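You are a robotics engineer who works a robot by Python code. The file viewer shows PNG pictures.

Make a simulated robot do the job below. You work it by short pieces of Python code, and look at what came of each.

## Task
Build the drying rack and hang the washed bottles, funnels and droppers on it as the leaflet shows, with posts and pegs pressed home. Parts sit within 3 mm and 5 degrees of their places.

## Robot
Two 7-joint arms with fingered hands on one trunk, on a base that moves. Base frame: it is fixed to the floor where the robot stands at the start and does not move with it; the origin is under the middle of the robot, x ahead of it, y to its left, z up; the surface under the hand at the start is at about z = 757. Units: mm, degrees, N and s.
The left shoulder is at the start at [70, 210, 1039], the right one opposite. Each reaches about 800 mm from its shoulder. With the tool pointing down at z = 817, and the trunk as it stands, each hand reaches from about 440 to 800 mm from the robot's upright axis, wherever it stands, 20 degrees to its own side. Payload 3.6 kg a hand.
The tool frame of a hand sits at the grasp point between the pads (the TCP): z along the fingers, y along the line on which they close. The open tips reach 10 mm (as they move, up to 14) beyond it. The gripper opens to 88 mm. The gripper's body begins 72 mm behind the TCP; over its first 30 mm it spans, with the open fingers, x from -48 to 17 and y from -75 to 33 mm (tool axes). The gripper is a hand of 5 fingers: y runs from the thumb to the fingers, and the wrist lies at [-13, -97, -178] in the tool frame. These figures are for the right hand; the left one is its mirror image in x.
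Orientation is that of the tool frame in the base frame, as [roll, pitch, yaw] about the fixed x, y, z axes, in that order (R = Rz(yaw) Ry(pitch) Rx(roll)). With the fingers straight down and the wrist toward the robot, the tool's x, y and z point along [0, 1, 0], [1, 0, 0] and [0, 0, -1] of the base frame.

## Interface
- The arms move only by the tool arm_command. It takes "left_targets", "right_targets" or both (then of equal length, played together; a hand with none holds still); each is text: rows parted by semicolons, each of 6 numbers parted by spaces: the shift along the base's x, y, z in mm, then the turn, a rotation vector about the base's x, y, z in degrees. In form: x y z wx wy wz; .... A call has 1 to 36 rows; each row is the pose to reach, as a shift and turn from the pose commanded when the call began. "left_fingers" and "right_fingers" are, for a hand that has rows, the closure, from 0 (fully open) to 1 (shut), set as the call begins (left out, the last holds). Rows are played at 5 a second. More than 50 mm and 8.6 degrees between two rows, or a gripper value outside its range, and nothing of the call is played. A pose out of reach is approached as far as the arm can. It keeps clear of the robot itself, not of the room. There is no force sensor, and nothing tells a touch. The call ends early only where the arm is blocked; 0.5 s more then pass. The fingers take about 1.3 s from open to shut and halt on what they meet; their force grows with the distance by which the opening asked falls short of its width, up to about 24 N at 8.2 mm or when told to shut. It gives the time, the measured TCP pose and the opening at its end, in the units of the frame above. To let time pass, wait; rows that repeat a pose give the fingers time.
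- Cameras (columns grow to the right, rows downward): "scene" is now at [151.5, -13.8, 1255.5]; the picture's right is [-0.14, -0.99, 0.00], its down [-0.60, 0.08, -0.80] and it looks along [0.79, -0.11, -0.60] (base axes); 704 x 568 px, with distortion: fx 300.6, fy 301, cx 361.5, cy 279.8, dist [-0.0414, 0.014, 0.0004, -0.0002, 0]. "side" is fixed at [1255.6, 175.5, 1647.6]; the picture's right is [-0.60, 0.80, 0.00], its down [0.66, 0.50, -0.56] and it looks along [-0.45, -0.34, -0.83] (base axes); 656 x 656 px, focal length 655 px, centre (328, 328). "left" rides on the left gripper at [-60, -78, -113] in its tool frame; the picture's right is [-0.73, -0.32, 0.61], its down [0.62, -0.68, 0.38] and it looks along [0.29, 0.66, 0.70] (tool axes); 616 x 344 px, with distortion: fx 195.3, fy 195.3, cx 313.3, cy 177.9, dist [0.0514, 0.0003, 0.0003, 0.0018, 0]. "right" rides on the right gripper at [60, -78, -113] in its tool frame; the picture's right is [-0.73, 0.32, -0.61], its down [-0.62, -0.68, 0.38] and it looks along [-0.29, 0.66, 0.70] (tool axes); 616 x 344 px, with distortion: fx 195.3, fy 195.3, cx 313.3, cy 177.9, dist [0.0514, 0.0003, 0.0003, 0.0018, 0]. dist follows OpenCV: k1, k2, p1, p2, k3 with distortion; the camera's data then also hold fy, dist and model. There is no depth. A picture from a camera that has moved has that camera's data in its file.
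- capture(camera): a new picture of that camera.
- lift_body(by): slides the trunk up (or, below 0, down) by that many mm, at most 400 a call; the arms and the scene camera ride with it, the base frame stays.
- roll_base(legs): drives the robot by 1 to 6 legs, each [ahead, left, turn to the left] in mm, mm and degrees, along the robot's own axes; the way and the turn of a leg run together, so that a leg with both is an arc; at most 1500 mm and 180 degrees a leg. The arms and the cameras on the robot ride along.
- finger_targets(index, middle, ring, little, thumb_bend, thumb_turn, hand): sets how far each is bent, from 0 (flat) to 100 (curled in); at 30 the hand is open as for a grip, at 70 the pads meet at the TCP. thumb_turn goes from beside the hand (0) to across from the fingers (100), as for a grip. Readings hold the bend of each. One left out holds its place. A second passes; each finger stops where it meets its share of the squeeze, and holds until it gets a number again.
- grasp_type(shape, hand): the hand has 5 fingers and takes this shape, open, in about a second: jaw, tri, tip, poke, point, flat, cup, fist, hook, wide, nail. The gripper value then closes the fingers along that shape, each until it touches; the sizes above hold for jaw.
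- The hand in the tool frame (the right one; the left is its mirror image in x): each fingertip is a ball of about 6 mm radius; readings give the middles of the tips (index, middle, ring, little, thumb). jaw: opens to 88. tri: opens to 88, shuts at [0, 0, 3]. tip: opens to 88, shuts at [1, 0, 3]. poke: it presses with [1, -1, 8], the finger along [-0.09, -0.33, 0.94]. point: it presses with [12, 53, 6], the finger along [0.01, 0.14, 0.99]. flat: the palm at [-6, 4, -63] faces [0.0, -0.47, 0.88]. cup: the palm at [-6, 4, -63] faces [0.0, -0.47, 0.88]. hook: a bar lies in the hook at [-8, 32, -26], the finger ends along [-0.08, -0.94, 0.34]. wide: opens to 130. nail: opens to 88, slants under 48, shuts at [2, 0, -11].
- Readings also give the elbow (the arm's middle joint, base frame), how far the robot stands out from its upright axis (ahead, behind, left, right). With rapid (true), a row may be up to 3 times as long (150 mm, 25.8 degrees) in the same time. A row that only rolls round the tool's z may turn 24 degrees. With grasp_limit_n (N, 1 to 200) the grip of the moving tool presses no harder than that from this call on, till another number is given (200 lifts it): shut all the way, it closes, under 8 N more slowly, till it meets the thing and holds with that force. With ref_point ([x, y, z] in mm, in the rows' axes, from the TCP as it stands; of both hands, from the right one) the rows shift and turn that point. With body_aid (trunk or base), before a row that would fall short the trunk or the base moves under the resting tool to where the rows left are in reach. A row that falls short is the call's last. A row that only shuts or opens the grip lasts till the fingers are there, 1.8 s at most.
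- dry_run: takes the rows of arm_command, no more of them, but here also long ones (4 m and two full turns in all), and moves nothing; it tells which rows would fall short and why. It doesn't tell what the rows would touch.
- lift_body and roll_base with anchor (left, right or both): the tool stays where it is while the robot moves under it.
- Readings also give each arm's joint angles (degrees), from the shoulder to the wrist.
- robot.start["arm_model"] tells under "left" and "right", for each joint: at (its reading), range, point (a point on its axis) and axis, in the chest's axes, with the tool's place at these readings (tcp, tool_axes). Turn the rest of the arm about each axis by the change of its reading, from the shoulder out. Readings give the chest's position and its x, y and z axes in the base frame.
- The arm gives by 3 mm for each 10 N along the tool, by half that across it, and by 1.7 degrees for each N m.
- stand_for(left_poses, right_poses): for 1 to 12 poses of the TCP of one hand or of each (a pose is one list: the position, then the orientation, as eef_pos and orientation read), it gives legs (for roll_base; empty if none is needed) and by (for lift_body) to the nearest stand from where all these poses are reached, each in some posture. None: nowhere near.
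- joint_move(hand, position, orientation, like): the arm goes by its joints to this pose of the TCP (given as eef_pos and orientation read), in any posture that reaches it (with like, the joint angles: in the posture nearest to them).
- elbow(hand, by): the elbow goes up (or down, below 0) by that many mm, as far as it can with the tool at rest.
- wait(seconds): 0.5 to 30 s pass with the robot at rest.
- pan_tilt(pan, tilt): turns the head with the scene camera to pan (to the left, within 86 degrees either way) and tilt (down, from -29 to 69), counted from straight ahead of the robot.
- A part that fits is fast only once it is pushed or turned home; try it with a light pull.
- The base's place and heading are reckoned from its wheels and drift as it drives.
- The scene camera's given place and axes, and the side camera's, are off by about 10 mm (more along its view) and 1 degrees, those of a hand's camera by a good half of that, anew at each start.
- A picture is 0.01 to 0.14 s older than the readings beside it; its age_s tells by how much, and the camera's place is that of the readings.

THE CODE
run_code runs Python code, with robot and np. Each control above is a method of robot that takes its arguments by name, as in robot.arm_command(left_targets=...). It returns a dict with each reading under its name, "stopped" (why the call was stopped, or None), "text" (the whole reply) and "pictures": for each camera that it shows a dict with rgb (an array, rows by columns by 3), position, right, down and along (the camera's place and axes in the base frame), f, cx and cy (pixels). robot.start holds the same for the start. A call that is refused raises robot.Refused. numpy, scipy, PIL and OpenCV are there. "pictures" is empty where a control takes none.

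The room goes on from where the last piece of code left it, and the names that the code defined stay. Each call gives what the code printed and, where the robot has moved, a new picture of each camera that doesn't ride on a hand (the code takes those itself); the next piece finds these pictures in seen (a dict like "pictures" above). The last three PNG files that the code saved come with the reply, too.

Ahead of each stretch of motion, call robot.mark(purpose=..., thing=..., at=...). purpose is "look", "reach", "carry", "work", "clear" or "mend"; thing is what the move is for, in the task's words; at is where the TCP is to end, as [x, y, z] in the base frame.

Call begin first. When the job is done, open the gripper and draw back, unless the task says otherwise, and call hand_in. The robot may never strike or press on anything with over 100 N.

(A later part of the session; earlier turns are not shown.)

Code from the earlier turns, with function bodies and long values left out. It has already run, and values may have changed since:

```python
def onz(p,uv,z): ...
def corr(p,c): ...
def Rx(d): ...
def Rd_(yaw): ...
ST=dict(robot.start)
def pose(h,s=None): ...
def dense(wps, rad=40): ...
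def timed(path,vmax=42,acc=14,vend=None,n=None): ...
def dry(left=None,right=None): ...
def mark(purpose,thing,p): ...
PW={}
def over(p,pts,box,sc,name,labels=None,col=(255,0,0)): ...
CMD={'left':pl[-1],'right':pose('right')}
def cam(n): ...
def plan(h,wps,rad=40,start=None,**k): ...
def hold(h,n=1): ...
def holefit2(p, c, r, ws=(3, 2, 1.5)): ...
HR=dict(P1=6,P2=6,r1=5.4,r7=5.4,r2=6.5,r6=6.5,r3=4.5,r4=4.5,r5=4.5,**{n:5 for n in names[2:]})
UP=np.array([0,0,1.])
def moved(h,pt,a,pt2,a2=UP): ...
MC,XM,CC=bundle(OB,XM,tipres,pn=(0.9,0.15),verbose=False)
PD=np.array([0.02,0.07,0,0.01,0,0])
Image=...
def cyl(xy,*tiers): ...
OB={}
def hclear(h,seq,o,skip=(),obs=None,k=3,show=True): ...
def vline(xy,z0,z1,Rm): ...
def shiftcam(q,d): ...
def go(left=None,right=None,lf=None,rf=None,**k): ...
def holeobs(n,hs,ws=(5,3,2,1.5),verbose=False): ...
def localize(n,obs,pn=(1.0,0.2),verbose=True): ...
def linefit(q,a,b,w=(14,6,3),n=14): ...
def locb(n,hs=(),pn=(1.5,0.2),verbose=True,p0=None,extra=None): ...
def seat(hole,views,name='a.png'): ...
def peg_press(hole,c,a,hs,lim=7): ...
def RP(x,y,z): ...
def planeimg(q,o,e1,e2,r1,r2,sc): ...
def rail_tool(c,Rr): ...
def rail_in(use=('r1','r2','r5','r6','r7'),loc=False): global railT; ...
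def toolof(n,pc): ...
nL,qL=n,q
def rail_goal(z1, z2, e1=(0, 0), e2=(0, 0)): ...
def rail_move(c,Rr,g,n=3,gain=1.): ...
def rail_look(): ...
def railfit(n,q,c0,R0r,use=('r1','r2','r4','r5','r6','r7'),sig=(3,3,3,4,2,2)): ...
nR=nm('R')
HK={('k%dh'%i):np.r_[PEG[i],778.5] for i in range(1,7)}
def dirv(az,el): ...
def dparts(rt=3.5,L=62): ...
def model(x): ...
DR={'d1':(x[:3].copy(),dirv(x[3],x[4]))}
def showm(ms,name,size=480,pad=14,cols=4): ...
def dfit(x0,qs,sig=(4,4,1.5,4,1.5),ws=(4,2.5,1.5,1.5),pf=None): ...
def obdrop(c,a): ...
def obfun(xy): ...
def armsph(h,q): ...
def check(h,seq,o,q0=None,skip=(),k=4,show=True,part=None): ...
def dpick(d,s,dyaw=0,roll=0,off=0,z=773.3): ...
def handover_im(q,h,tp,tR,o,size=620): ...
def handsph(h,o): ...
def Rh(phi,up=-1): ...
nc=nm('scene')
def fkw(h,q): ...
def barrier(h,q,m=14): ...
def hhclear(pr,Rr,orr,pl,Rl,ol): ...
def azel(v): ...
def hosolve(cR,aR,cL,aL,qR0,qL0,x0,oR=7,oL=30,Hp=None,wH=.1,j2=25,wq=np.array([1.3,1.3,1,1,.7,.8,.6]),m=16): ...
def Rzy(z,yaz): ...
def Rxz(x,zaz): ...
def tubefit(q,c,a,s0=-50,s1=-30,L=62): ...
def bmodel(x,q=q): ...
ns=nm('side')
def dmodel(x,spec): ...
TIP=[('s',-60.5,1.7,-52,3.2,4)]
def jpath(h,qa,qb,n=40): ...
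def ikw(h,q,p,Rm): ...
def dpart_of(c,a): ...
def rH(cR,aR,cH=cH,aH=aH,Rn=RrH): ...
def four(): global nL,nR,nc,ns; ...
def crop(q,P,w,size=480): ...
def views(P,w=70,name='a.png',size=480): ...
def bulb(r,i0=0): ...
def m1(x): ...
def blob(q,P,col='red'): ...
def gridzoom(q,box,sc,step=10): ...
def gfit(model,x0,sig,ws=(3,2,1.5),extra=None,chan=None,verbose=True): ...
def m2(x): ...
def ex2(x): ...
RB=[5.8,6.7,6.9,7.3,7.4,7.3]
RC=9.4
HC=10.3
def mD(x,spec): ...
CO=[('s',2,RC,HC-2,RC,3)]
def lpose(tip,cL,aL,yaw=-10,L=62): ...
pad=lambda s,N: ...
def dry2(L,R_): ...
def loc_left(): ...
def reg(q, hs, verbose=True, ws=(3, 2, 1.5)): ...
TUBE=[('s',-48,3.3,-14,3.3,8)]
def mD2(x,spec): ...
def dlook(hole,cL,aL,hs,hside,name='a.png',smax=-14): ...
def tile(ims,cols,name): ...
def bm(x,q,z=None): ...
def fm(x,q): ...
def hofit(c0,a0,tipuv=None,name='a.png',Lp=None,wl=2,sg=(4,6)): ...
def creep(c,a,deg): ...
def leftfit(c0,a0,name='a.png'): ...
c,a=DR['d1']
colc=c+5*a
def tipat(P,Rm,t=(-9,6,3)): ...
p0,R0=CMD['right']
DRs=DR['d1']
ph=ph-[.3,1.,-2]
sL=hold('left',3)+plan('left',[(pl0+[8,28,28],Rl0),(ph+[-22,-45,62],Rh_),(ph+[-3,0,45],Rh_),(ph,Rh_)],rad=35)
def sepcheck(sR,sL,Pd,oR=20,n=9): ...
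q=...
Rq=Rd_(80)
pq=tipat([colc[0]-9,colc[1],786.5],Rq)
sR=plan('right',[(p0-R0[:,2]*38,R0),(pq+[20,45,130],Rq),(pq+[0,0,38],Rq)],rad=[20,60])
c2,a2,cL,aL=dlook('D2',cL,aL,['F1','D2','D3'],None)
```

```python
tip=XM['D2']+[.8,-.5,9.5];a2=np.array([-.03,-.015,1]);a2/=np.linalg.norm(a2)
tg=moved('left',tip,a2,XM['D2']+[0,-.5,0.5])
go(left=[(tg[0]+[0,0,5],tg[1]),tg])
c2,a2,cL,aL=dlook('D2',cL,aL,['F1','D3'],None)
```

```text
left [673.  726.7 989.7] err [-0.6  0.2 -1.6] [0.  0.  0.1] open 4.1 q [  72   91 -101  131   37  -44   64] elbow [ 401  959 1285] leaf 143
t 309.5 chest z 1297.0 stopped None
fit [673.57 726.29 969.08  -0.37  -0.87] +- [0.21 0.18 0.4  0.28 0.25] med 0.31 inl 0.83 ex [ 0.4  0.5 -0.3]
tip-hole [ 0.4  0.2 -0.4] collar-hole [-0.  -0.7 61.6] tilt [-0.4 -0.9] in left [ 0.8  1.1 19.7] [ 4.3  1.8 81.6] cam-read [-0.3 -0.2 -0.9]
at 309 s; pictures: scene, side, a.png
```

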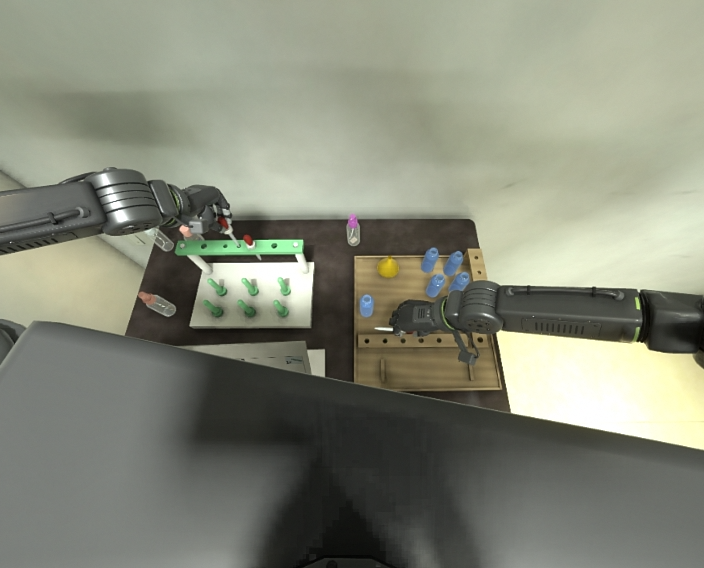

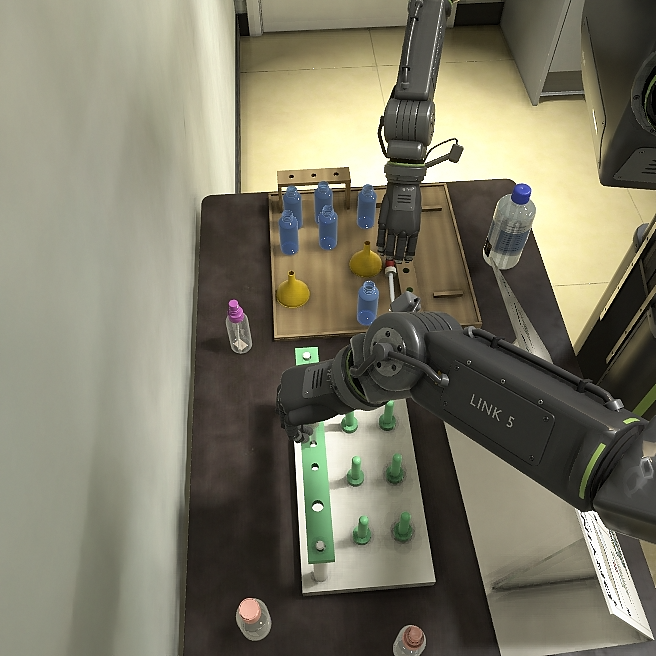

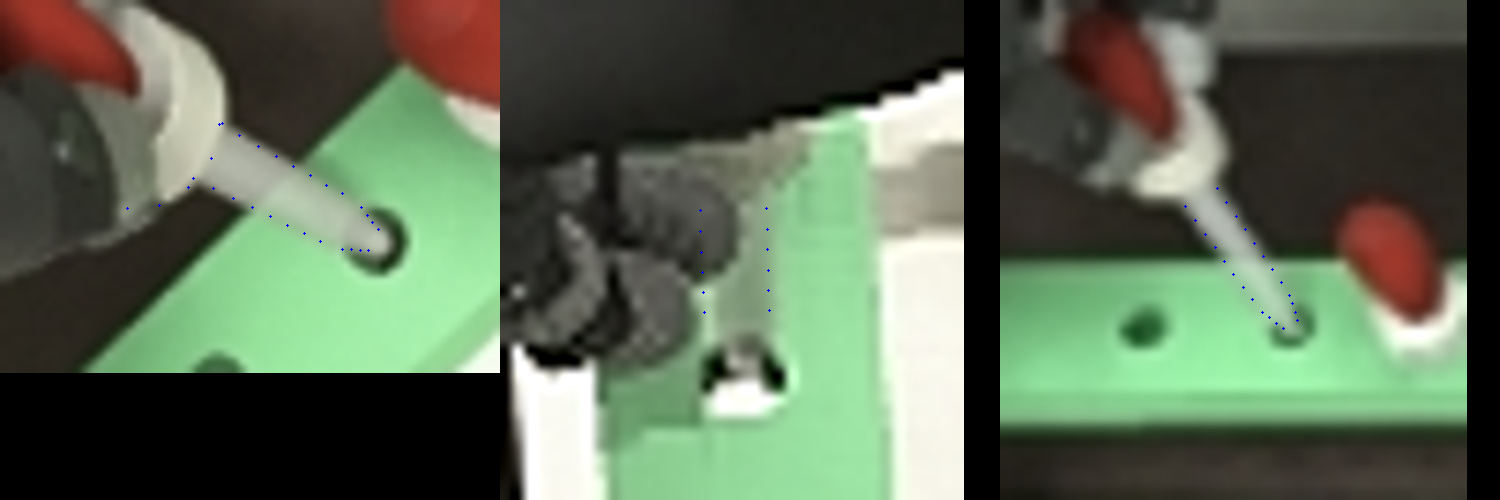

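```python
p,Rm=CMD['left']
go(left=plan('left',[(p+[.2,0,-61.2],Rm)],vmax=16,acc=6))
four();ql=locb(nL,['F1','D3']);tp,tR=toolof(nL,ql);d=tp+tR@cL-XM['D2'];print('collar',d,ST['left_fingertips'])
views(XM['D2']+[0,0,10],45,'b.png')
assert d[2]<3.5 and np.abs(d[:2]).max()<3
mark('clear','dropper',CMD['left'][0]+[0,0,70])
go(left=hold('left',1),lf=0.66)
OB['D2']=cyl(XM['D2'],(3.5,845,907),(9.5,907,918),(7.5,918,949))
four();qr=localize(nR,holeobs(nR,list(HK),verbose=True));c,a=DR['d1']
Image.fromarray(over(qr,[c,c-62*a,c+40*a,XM['f1']]+[XM[k] for k in HK],(130,60,520,344),4,None)).save('a.png')
print(toolof(nR,qr)[0]-PW[nR]['tool'][0])
```

```text
left [673.7 729.3 928.9] err [-0.1  2.8 -1.2] [0.  0.  0.2] open 4.0 q [  65   85 -104  124   22  -38   76] elbow [ 424  953 1266] leaf 107
t 311.2 chest z 1297.0 stopped None
L292 loc [-1.31 -0.59  1.29  0.01  0.14 -0.03] edges [ 0 38 12  3] holes ['F1'] res 0.03
collar [0.6 0.9 0.8] [[-5.3, 10.1, 3.0], [8.9, 7.1, 2.8], [23.3, 2.2, 0.1], [35.4, 4.1, -10.4], [0.0, -8.8, 2.5]]
left [671.6 726.8 927.1] err [-2.1  0.3 -3. ] [0.  0.  0.2] open 29.5 q [  64   85 -104  124   22  -38   76] elbow [ 424  953 1266] leaf 105
t 312.6 chest z 1297.0 stopped None
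R297 ['k5h', 'k6h']
R297 loc [-1.49 -0.24 -0.04 -0.02  0.22 -0.  ] res [0.07 0.06]
[-0.4 -1.  -1.3]
at 313 s; pictures: scene, side, b.png, a.png
```

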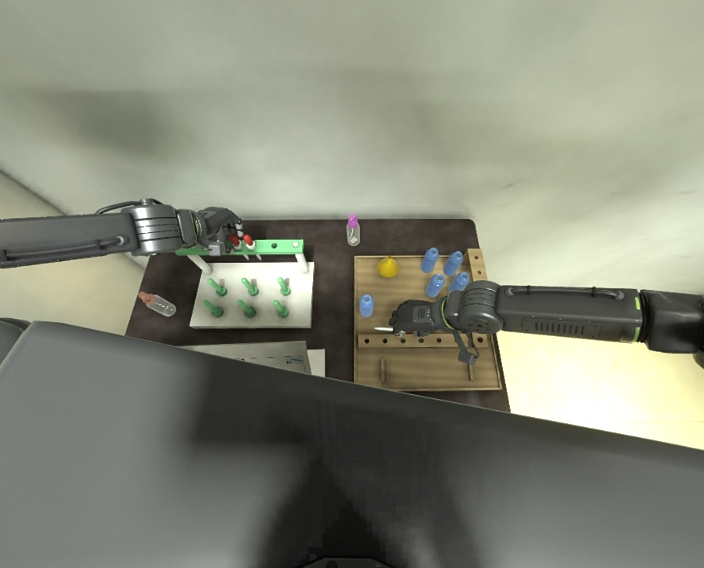

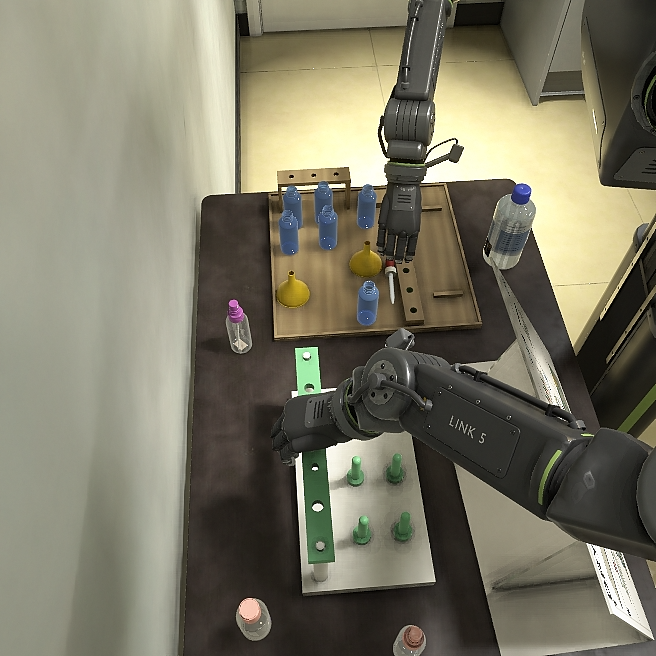

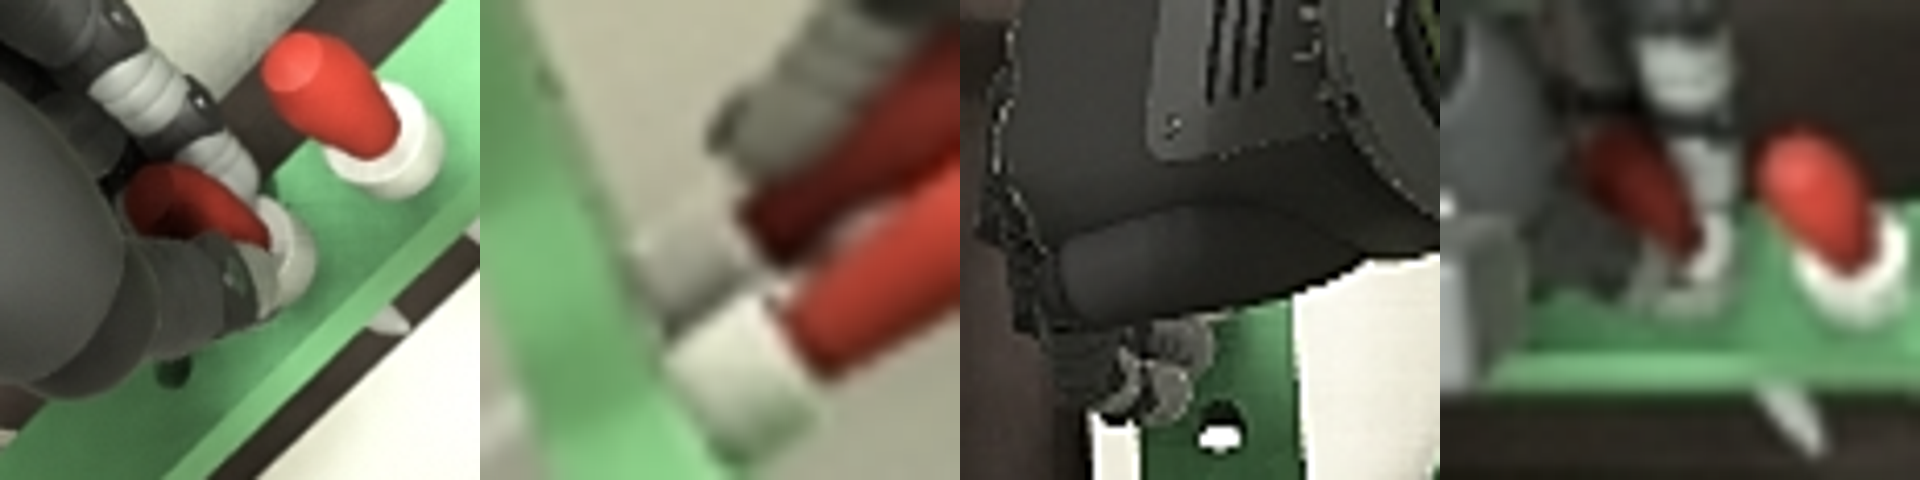

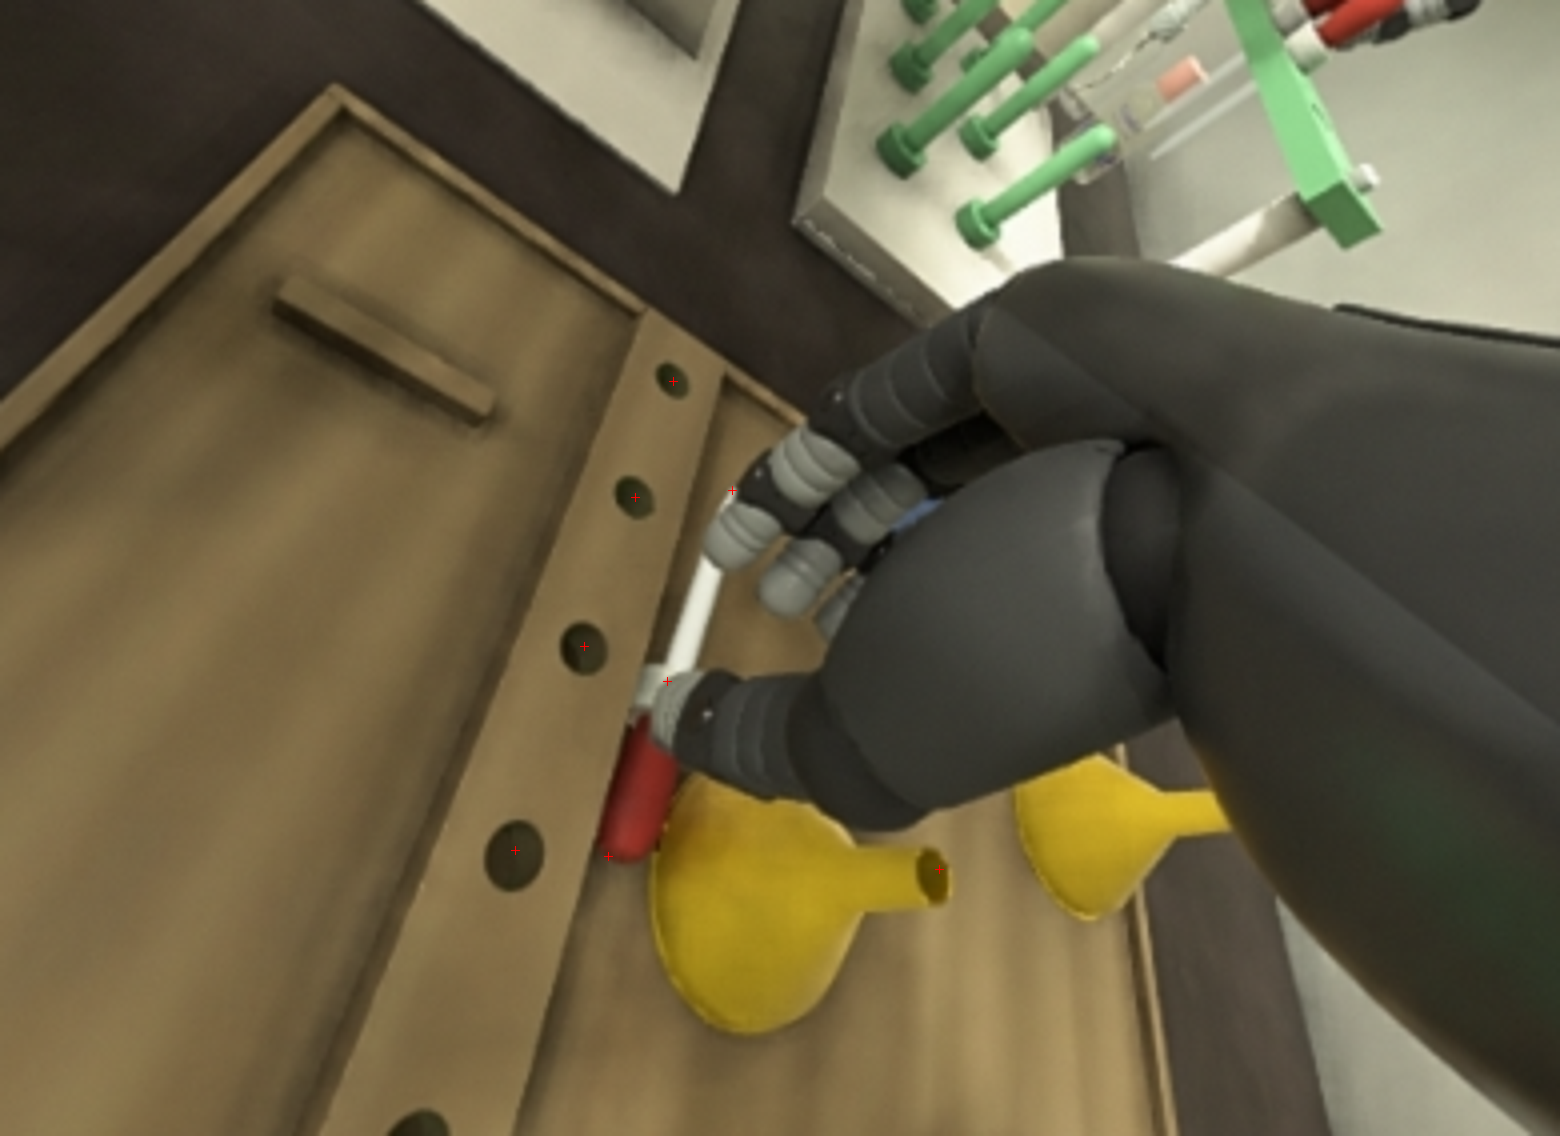

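```python
qr=localize(nR,[(XM[h],holefit2(cam(nR),XM[h],HR[h],(5,3,2,1.5))[0],0.25,h) for h in('k3h','k4h','k5h','k6h')]);print(toolof(nR,qr)[0]-PW[nR]['tool'][0])
qs_=corr(cam(ns),PD)
spec=[(qr,[('s',-36,3.4,-8,3.4,7),('s',22,7.3,32,7.3,4,1),('s',22,7.3,32,7.3,4,-1)]),(qs_,TUBE+TIP+[('s',2,RC,8,RC,3),('c',0,RC,-50,50,7)])]
x=gfit(lambda x:mD(x,spec),np.r_[c[:2],773.2,-93,0,0,0,0,0],[2,1.5,.3,3,1,.01,.01,2,2],ws=(3,2,1.5));showm(mD(x,spec),'a.png',600)
e_=onz(qr,[[130+u/4-.5,60+v/4-.5] for u,v in((724,372),(655,610),(590,850),(522,1100))],778.5);print(e_)
print(onz(qr,[[130+932/4-.5,60+876/4-.5]],824.3))
```

```text
R297 loc [-1.85 -0.49  1.36  0.01  0.18 -0.11] res [0.15 0.08 0.17 0.07]
[-0.2 -0.  -2.4]
fit [522.92 364.4  773.24 -93.31   0.78  -0.    -0.    -1.02   1.03] +- [0.18 1.3  0.29 0.22 0.46] med 0.15 inl 0.97 ex []
[[509.8 461.1 778.5]
 [509.8 378.3 778.5]
 [510.8 324.7 778.5]
 [511.6 286.7 778.5]]
[[558.4 331.8 824.3]]
at 313 s; pictures: a.png
```

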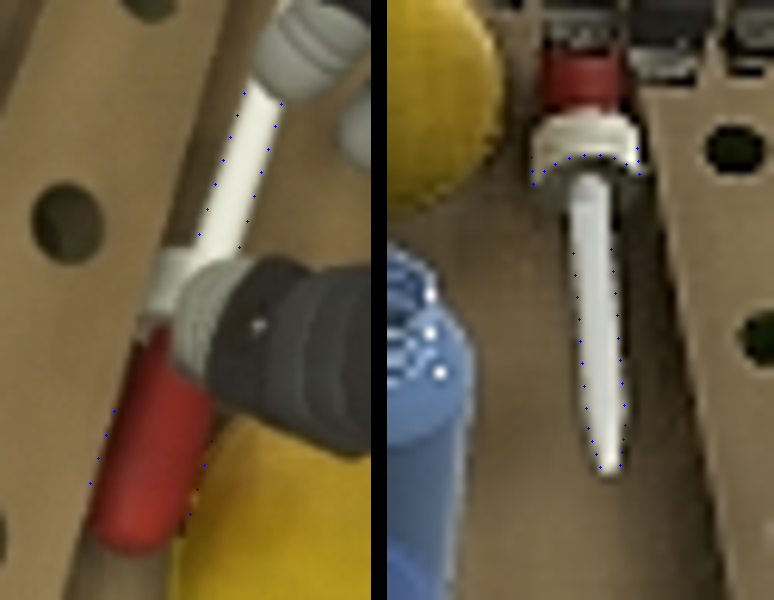

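```python
DR['d1']=(np.array([x[0],x[1],773.2]),dirv(x[3],0));OB['d1']=obdrop(*DR['d1'])
def funparts(x,rim=(-100,100)):
    R,hc,rs,H,rt=x
    return [('c',0.8,R,rim[0],rim[1],12),('s',8,R+(rs-R)*(8-2)/(hc-2),hc-4,R+(rs-R)*(hc-6)/(hc-2),7),('s',hc+3,rs,H-3,rt,5),('c',H,rt,0,330,12)]
qc_=cam(nc)
def mF(x): return [(qr,np.r_[x[:2],763.7],UP,funparts(x[2:7],(-20,100))),(shiftcam(corr(cam('S231'),PD),x[7:9]),np.r_[x[:2],763.7],UP,funparts(x[2:7]))]
xf=gfit(mF,[560,332.5,28.5,38,5.2,60.6,4.8,-1,1],[3,3,1,3,1,3,1,2,2],ws=(4,2.5,1.5,1.5),chan=[1,.5,-1.5]);showm(mF(xf),'a.png',800)
```

```text
fit [562.19 332.87  28.87  37.18   5.84  57.93   4.96  -0.95   1.51] +- [0.17 0.08 0.11 0.46 0.14] med 0.25 inl 0.79 ex []
at 313 s; pictures: a.png
```

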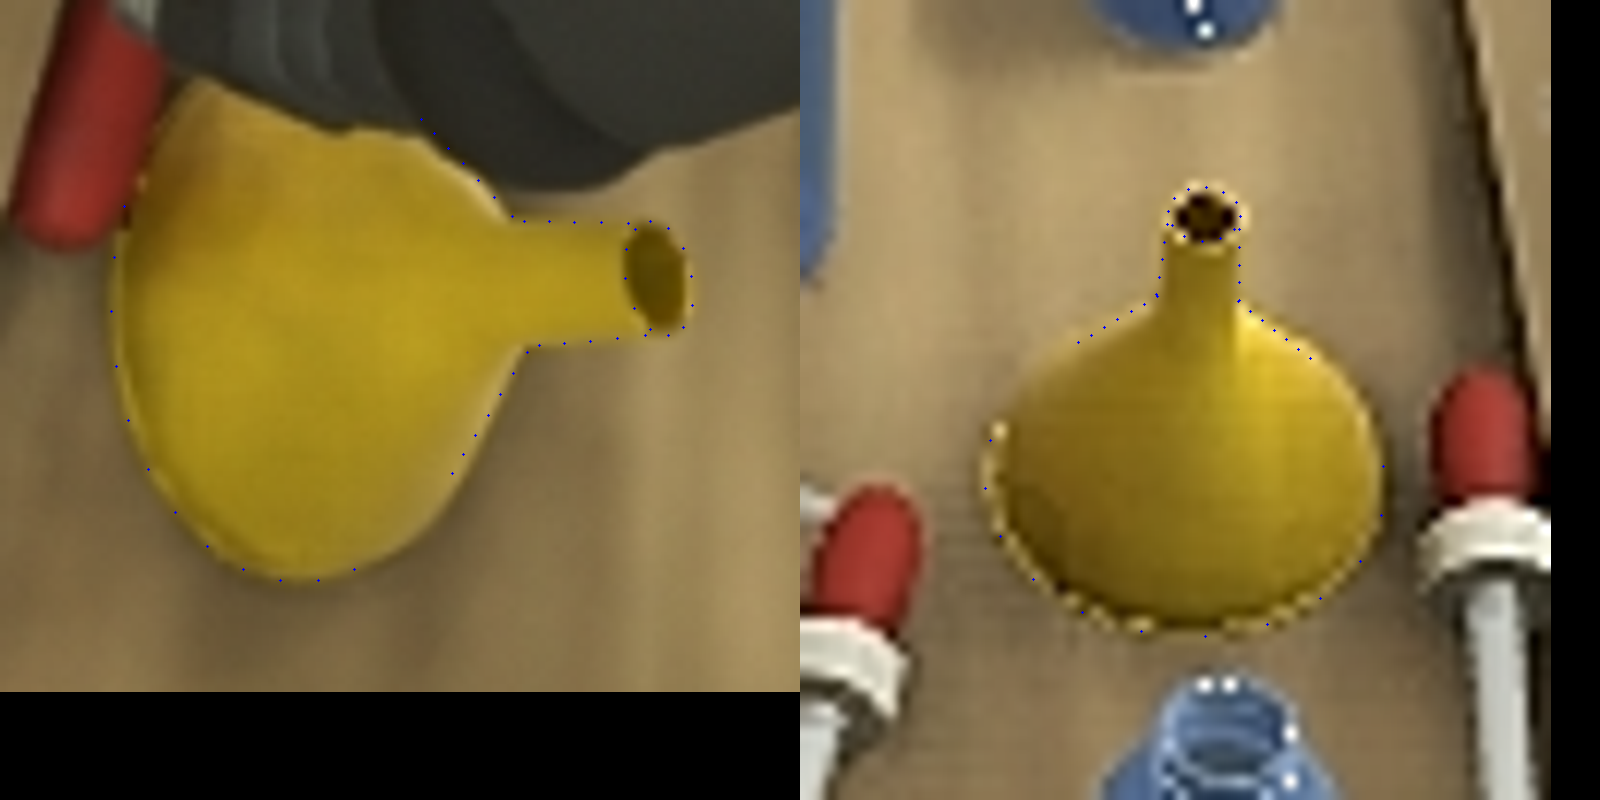

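```python
XM['f1'][:2]=[562,333];OB['f1']=obfun(XM['f1'])
c,a=DR['d1'];colc=c+5*a;print(colc)
pq=tipat([colc[0]-9.5,colc[1],787.2],Rq,(-9,8.2,3))-[-.3,.4,.3]
s=[(pq+[0,0,26],Rq),(pq+[0,0,13],Rq),(pq+[0,0,5],Rq),(pq+[0,0,1],Rq),(pq+[1,0,0],Rq)]+[(pq+[d,0,0],Rq) for d in(4,7.5,11,14,15.5)]+[(pq+[15.5,0,3],Rq),(pq+[15.5,0,12],Rq)]
check('right',s[2:],4,skip=('d1',),k=4)
p,Rm=CMD['left'];sl=timed(dense([CMD['left'],(p+[0,0,75],Rm)]),n=7);check('left',sl,28)
mark('work','dropper',s[-1][0])
go(left=sl,right=s,rf=0.95)
four();qr=localize(nR,[(XM[h],holefit2(cam(nR),XM[h],HR[h],(5,3,2,1.5))[0],0.25,h) for h in('k3h','k4h','k5h','k6h')]);print(toolof(nR,qr)[0]-PW[nR]['tool'][0])
Image.fromarray(over(qr,[c,c-62*a,c+40*a,XM['f1']]+[XM[k] for k in HK],(180,100,480,344),4,None)).save('a.png')
views(colc,60,'b.png')
```

```text
[522.6 359.4 773.2]
right n 10 fails [] step 7 holder:1 f1:6 b1:48 b6:50 | q [  60   39 -117  104   63  -19  -18] J6 -20.0 -18.0 elbow [ 426.   42. 1160.]
left n 7 fails [] step 5 D2:7 D1:14 rail:17 H2:73 | q [ 73  92 -98 131  41 -46  61] J6 -46.0 -39.0 elbow [ 397.  964. 1287.]
left [ 673.7  728.5 1002.5] err [-0.1  2.  -2.6] [0.  0.  0.2] open 29.6 q [ 71  92 -97 132  40 -45  62] elbow [ 394  963 1287] leaf 153
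right [518.2 352.7 800.6] err [-0.4  0.2 -1.3] [-0.1  0.2  0. ] open 3.0 q [  60   40 -116  104   62  -20  -18] elbow [ 424   38 1155] leaf 232
t 315.5 chest z 1297.0 stopped None
R301 loc [-1.7  -0.92  1.69 -0.01  0.15 -0.07] res [0.18 0.03 0.2  0.06]
[-1.  -0.2 -1.3]
at 316 s; pictures: scene, side, a.png, b.png
```

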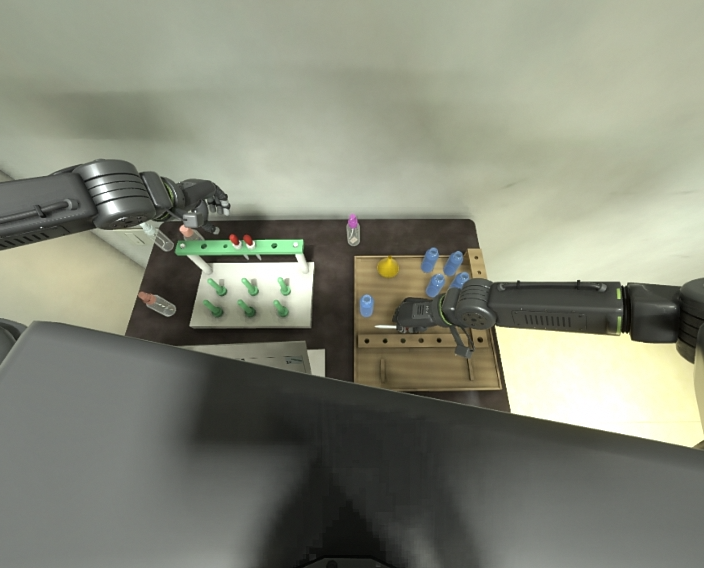

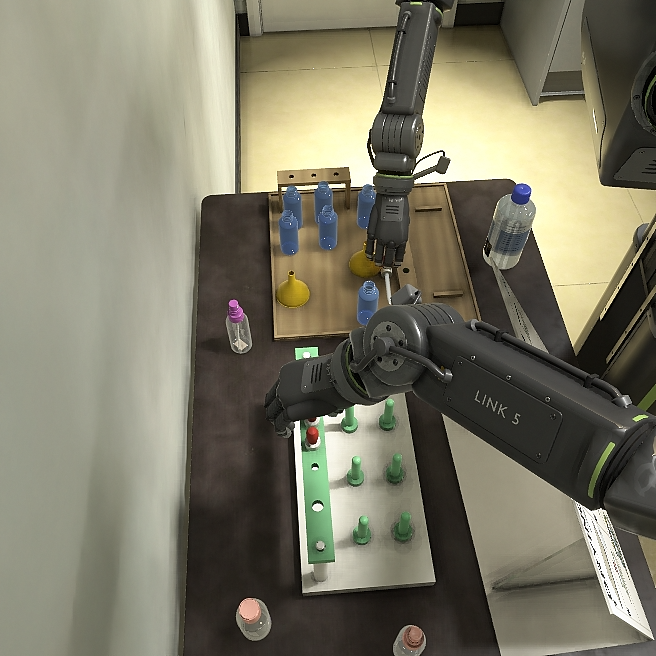

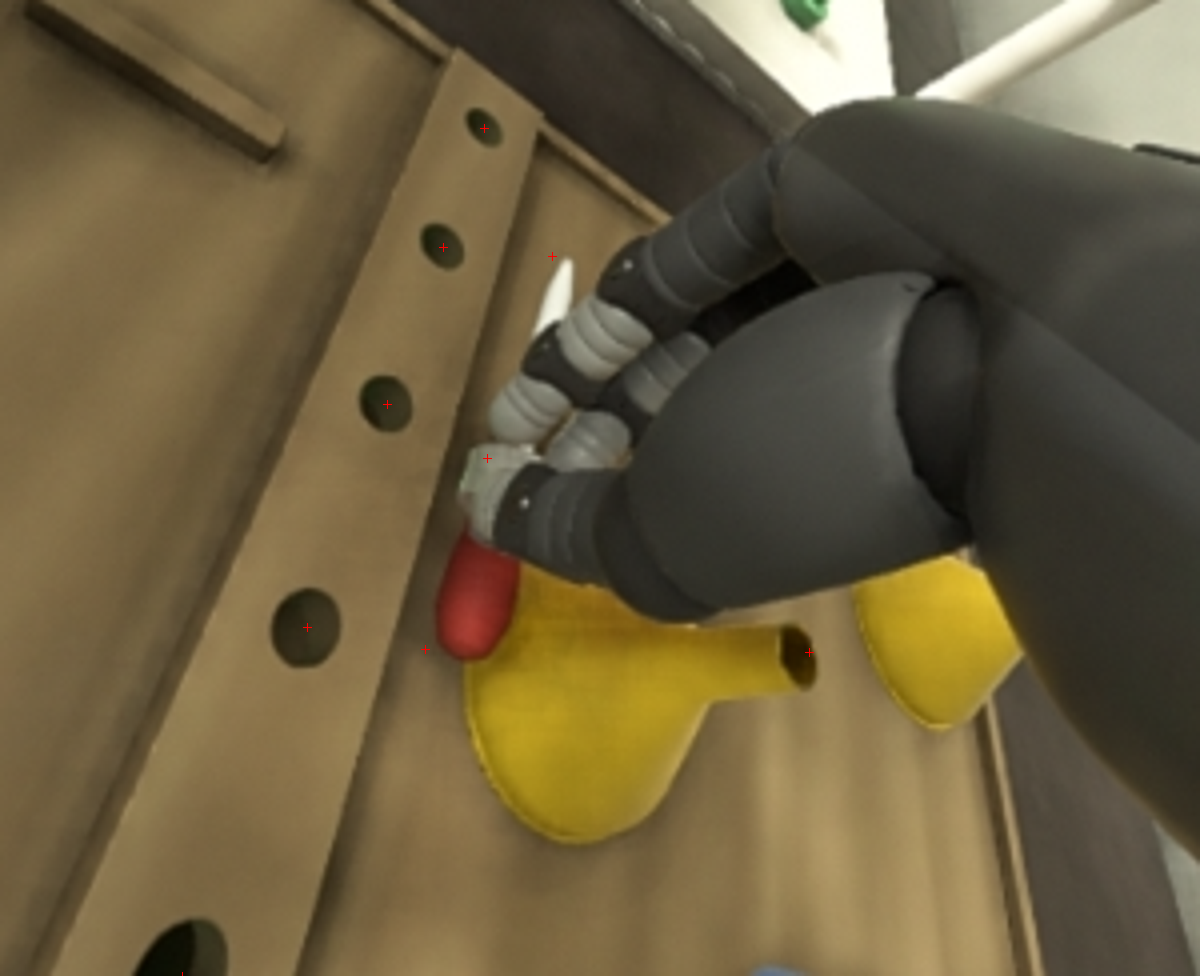

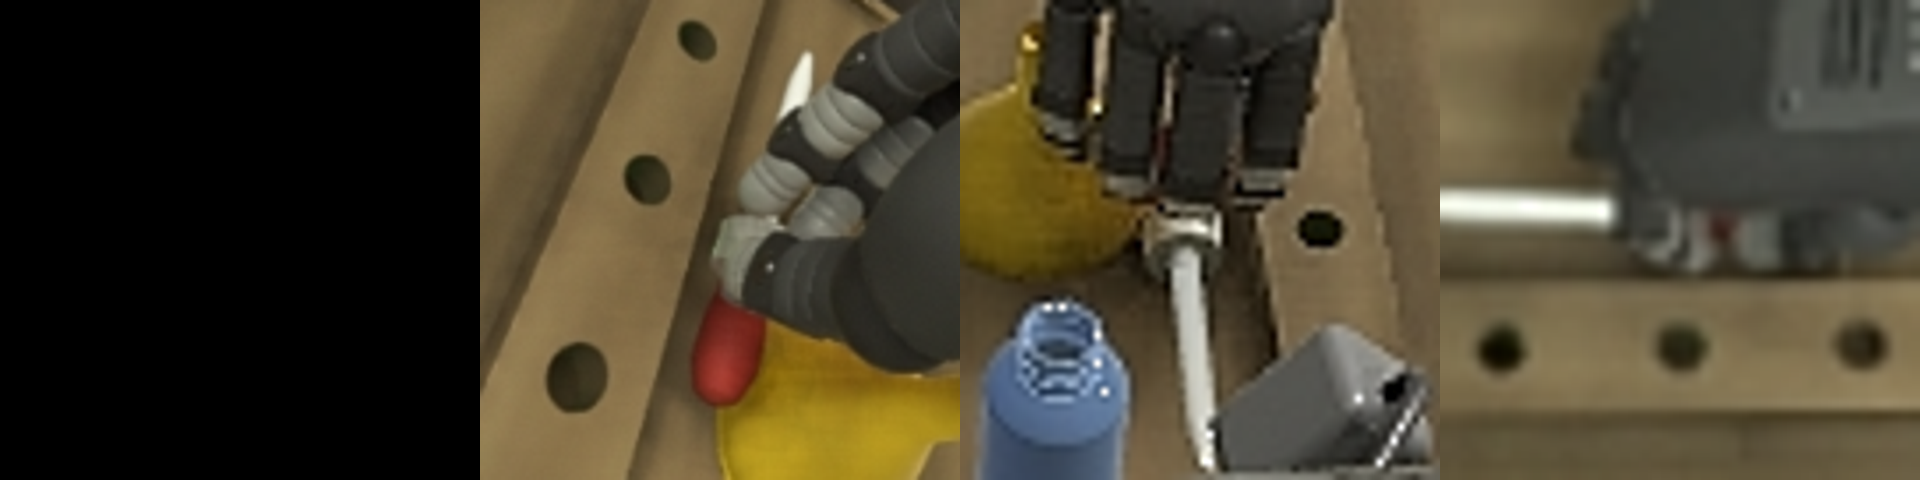

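```python
qs_=corr(cam(ns),PD)
tipw=onz(qr,[[180+567/4-.5,100+260/4-.5]],773.2)[0];print(tipw)
spec=[(qr,[('s',-60.5,1.7,-52,3.2,4),('s',22,7.3,32,7.3,4)]),(qs_,[('s',-40,3.4,-8,3.4,8),('s',2,RC,8,RC,3),('c',0,RC,-50,50,7)])]
x=gfit(lambda x:mD(x,spec),np.r_[530,364.5,773.2,-90,0,0,0,-1,1],[2,1.5,.3,3,1,.01,.01,.3,.5],ws=(3,2,1.5),extra=lambda x:(x[:2]-62*dirv(x[3],x[4])[:2]-tipw[:2])/1.);showm(mD(x,spec),'a.png',600)
DR['d1']=(np.array([x[0],x[1],773.2]),dirv(x[3],0));OB['d1']=obdrop(*DR['d1'])
OB['holder']=sum([cyl((495.2+(445-y)*.0095,y),(14.8,765,778.5)) for y in range(225,460,6)],[])
for s_,roll,off in((36,6,3),(36,10,3),(36,6,2)):
    pp,Rp=dpick('d1',s_,11,roll,off=off);print(pp);check('right',vline(pp,pp[2]+20,pp[2],Rp),18,q0=[19,26,-78,104,-4,-68,65],skip=('d1',),k=4)
    print(hclear('right',[(pp,Rp)],18,obs={'d1':OB['d1']},k=1,show=False))
```

```text
[531.4 428.4 773.2]
fit [529.67 364.76 773.29 -91.97   0.05  -0.    -0.    -0.98   1.28] +- [0.16 0.46 0.24 0.26 0.46] med 0.13 inl 0.98 ex [ 0.4 -1.7]
[534.2 401.3 776. ]
right n 8 fails [] step 4 holder:1 b6:6 f1:10 arm-water:49 | q [ 20  26 -79 104  -3 -66  63] J6 -70.0 -66.0 elbow [ 327.  124. 1028.]
d1:3
[534.3 401.3 775.7]
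right n 8 fails [] step 8 holder:1 b6:4 f1:9 arm-water:59 | q [ 21  25 -78 103   3 -68  61] J6 -72.0 -68.0 elbow [ 335.  128. 1029.]
d1:3
[533.2 401.1 776.1]
right n 8 fails [] step 4 holder:0 b6:6 f1:10 arm-water:48 | q [ 20  26 -79 104  -3 -66  63] J6 -70.0 -66.0 elbow [ 326.  124. 1028.]
d1:4
at 316 s; pictures: a.png
```

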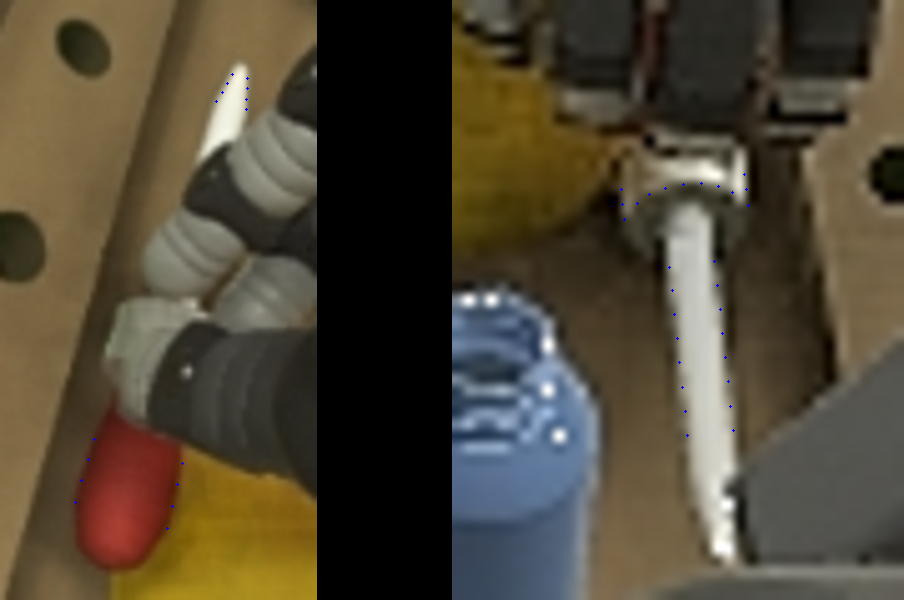

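```python
pp,Rp=dpick('d1',36,11,6,off=2.5)
p0,R0=CMD['right']
s=plan('right',[(p0+[-3,18,18],Rd_(55)),(pp+[-3,-4,36],Rp),(pp+[0,0,17],Rp)],rad=14)
check('right',s,16,k=5);dry(right=s+[(pp,Rp)])
mark('reach','dropper',pp)
go(right=s,rf=0.81)
four();qr=localize(nR,holeobs(nR,list(HK),verbose=True));print(toolof(nR,qr)[0]-PW[nR]['tool'][0],ST['right_fingertips'])
c,a=DR['d1'];Image.fromarray(over(qr,[c,c-62*a,c+40*a,XM['f1']]+[XM[k] for k in HK],(180,100,480,344),4,None)).save('a.png')
views(pp,60,'b.png')
```

```text
right n 13 fails [] step 10 b6:7 holder:9 d1:10 f1:16 arm-water:52 | q [ 17  26 -75 107  -3 -69  60] J6 -70.0 -21.0 elbow [ 317.  124. 1025.]
DRY: every row is in reach
right [534.9 400.9 791.8] err [ 1.2 -0.2 -1.2] [-0.   0.1  0.3] open 14.9 q [ 17  26 -75 107  -3 -69  60] elbow [ 317  122 1026] leaf 102
t 318.8 chest z 1297.0 stopped None
R305 []
[-2.   0.8  0.3] [[5.5, 15.0, 4.2], [-10.8, 13.8, 3.7], [-23.2, 14.8, 1.1], [-35.4, 15.9, -10.1], [-0.4, -15.4, 2.3]]
at 319 s; pictures: scene, side, a.png, b.png
```

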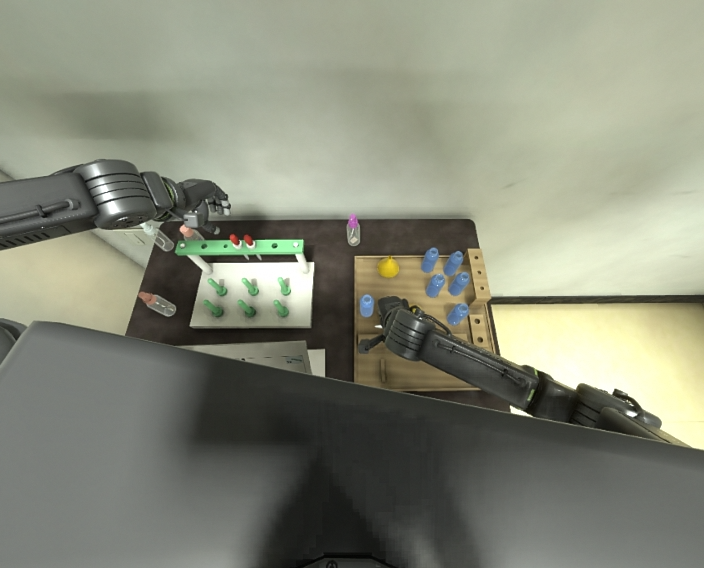

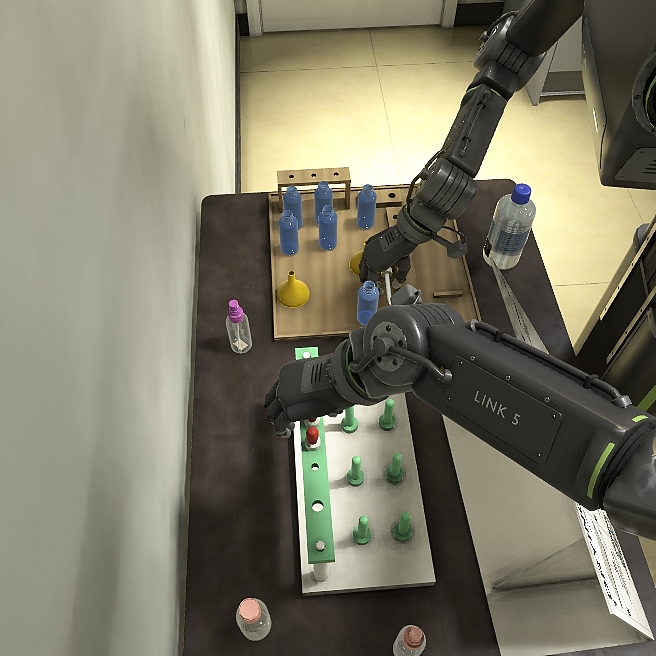

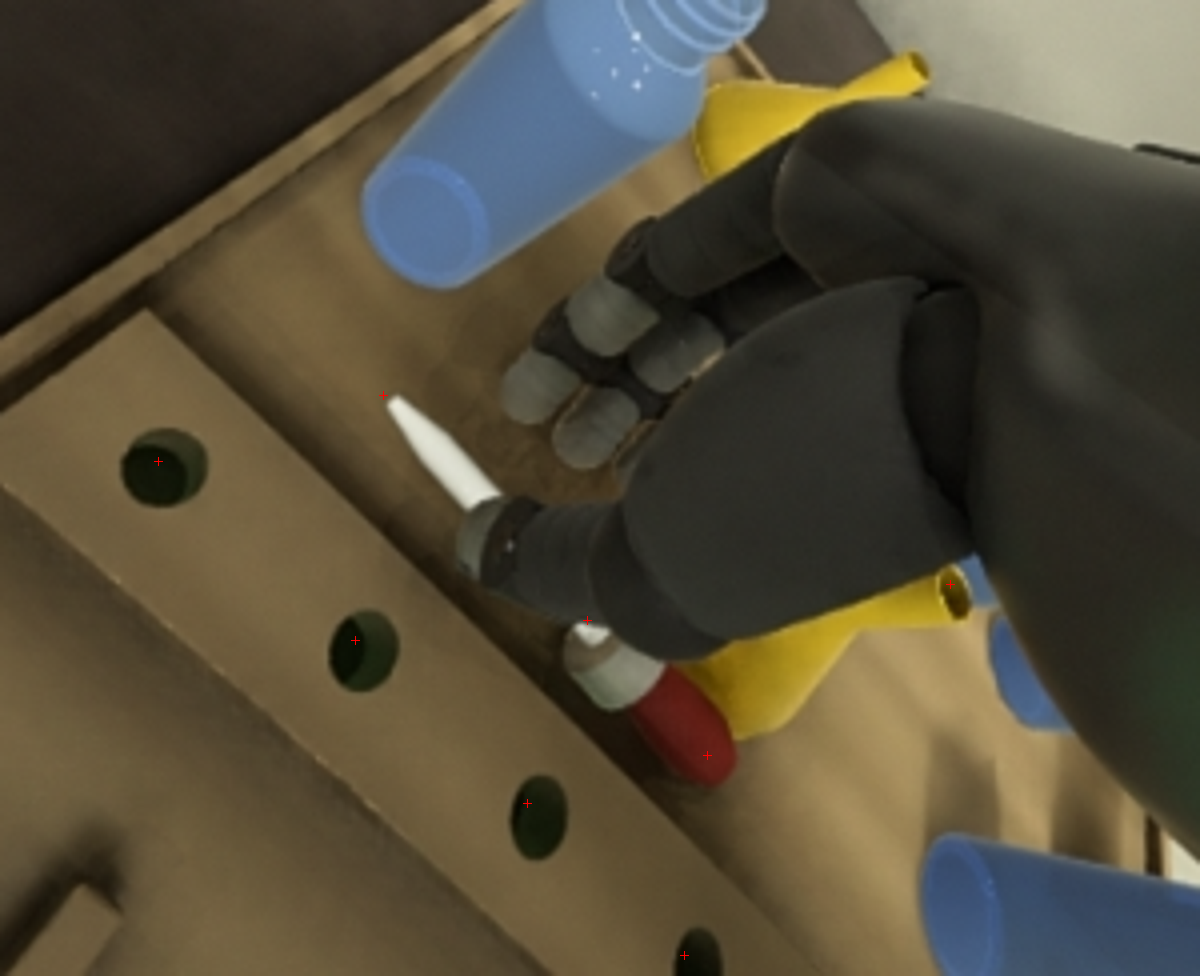

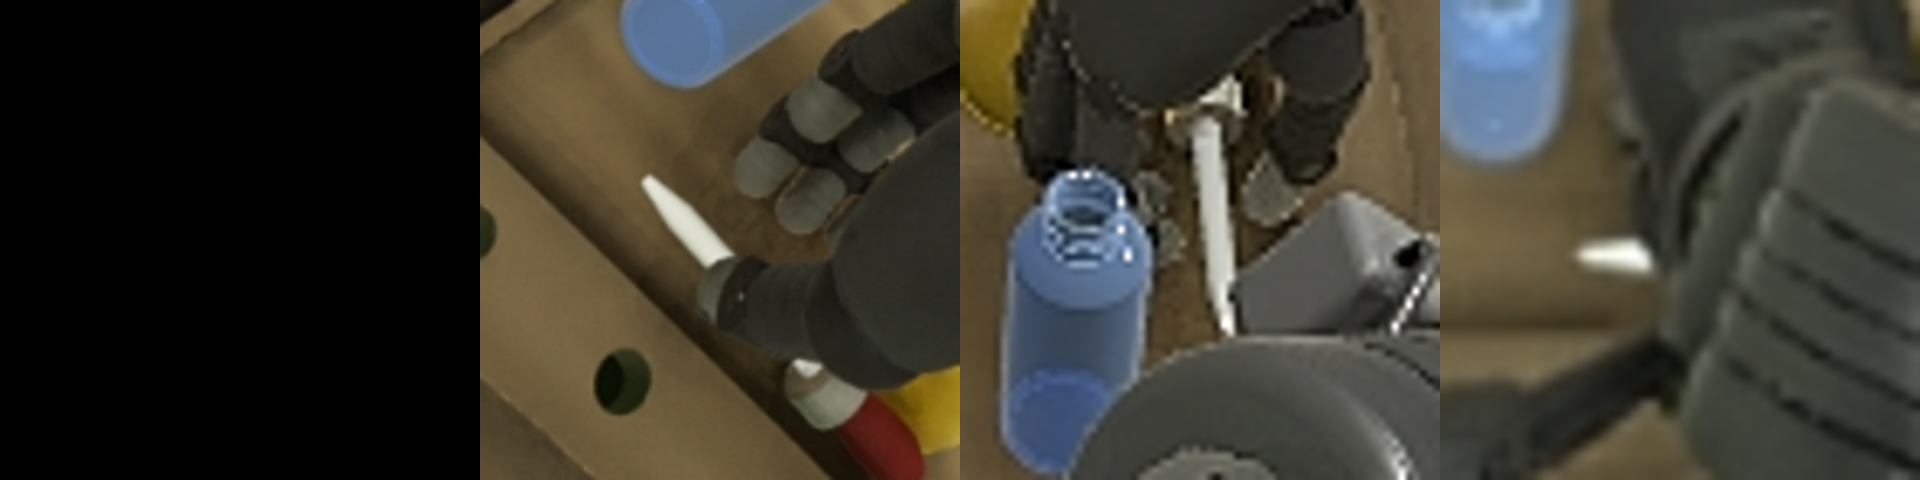

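```python
ob=[]
for h,(u,v) in(('k6h',(164,467)),('k5h',(364,650)),('k4h',(539,817))):
    P=onz(cam(nR),[[180+u/4-.5,100+v/4-.5]],778.5)[0];uv=holefit2(cam(nR),P,HR[h],(2,1.5))[0];ob.append((XM[h],uv,.25,h));print(P-XM[h])
qr=localize(nR,ob);tp,tR=toolof(nR,qr);print('tool',tp,tp-PW[nR]['tool'][0])
spec=[(qr,[('s',-60.5,1.7,-52,3.2,4),('s',-50,3.4,-42,3.4,3),('s',22,7.3,32,7.3,4),('c',0,RC,-60,30,6)])]
x=gfit(lambda x:mD(x,spec),np.r_[c,-92,0,0,0],[2,2,.3,3,1,.01,.01],ws=(3,2,1.5));showm(mD(x,spec),'a.png',600)
T=tp+np.array(ST['right_fingertips'])@tR.T;print(T.round(1),'tube at thumb',x[:3]-36*dirv(x[3],x[4]))
```

```text
[-0.  -1.2  0. ]
[-0.1 -2.2  0. ]
[-0.2 -3.3  0. ]
R305 loc [-1.69 -0.3   1.9  -0.19  0.18  0.  ] res [0.19 0.12 0.16]
tool [533.5 403.3 789.6] [-1.4  2.4 -2.2]
fit [529.48 365.46 772.99 -92.9    1.31   0.    -0.  ] +- [0.17 0.34 0.29 0.5  0.93] med 0.36 inl 0.89 ex []
[[546.8 411.1 783.9]
 [548.4 394.8 784.4]
 [551.6 382.8 786.9]
 [555.9 371.1 797.8]
 [518.2 400.4 789. ]] tube at thumb [531.3 401.4 772.2]
at 319 s; pictures: a.png
```

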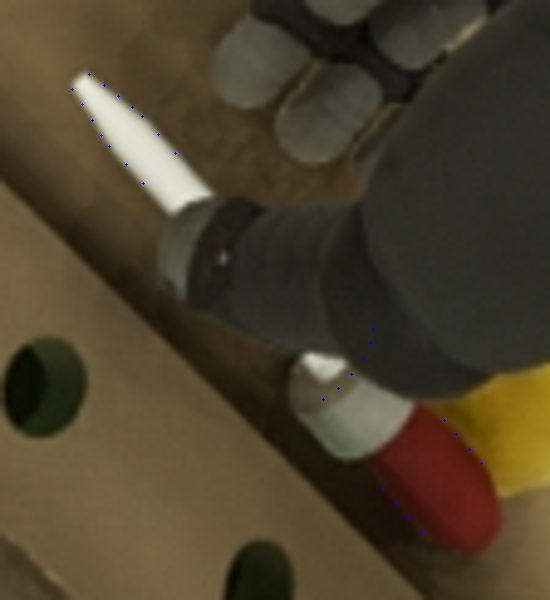

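```python
p,Rm=CMD['right']
go(right=[(p+[.3,0,-7],Rm),(p+[.5,0,-13],Rm),(p+[.5,0,-15.5],Rm)])
print('z',pose('right')[0]);assert pose('right')[0][2]<779
go(right=hold('right',1),rf=1.0,grasp_limit_n=8)
print(ST['right_fingertips'])
four();views(pp,70,'b.png')
qr=cam(nR);tp,tR=PW[nR]['tool']
spec=[(qr,TIP+CO+bulb(RB,1)[:3]+[('c',0,RC,-60,60,7),('c',HC,RC,-60,60,7)])]
x=gfit(lambda x:mD(x,spec),np.r_[tp+tR@[-36.5,-7,3],-92,0,0,0],[3,3,1,4,1.5,.01,.01],ws=(4,2.5,1.5,1.5));showm(mD(x,spec),'a.png',600)
cR,aR=tR.T@(x[:3]-tp),tR.T@dirv(x[3],x[4]);print(cR,azel(aR))
```

```text
right [534.1 400.3 776.9] err [-0.1 -0.9 -0.6] [-0.   0.   0.3] open 14.9 q [ 16  26 -75 104  -4 -66  60] elbow [ 315  127 1024] leaf 105
t 319.7 chest z 1297.0 stopped None
z [534.1 400.3 776.9]
right [534.  400.1 777. ] err [-0.2 -1.1 -0.5] [-0.   0.   0.3] open 0.2 q [ 16  26 -75 104  -4 -66  60] elbow [ 315  127 1024] leaf 105
t 321.0 chest z 1297.0 stopped None
[[4.9, 3.5, 3.9], [-9.1, 3.8, 2.3], [-22.7, 0.9, -0.2], [-36.2, 1.9, -10.4], [0.1, -11.1, 3.1]]
fit [533.28 361.68 776.14 -86.24   1.53  -0.     0.  ] +- [0.32 0.45 0.52 0.52 0.95] med 0.09 inl 0.93 ex []
[-37.8  -6.8   1.6] [-174.   -1.]
at 321 s; pictures: scene, side, b.png, a.png
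```

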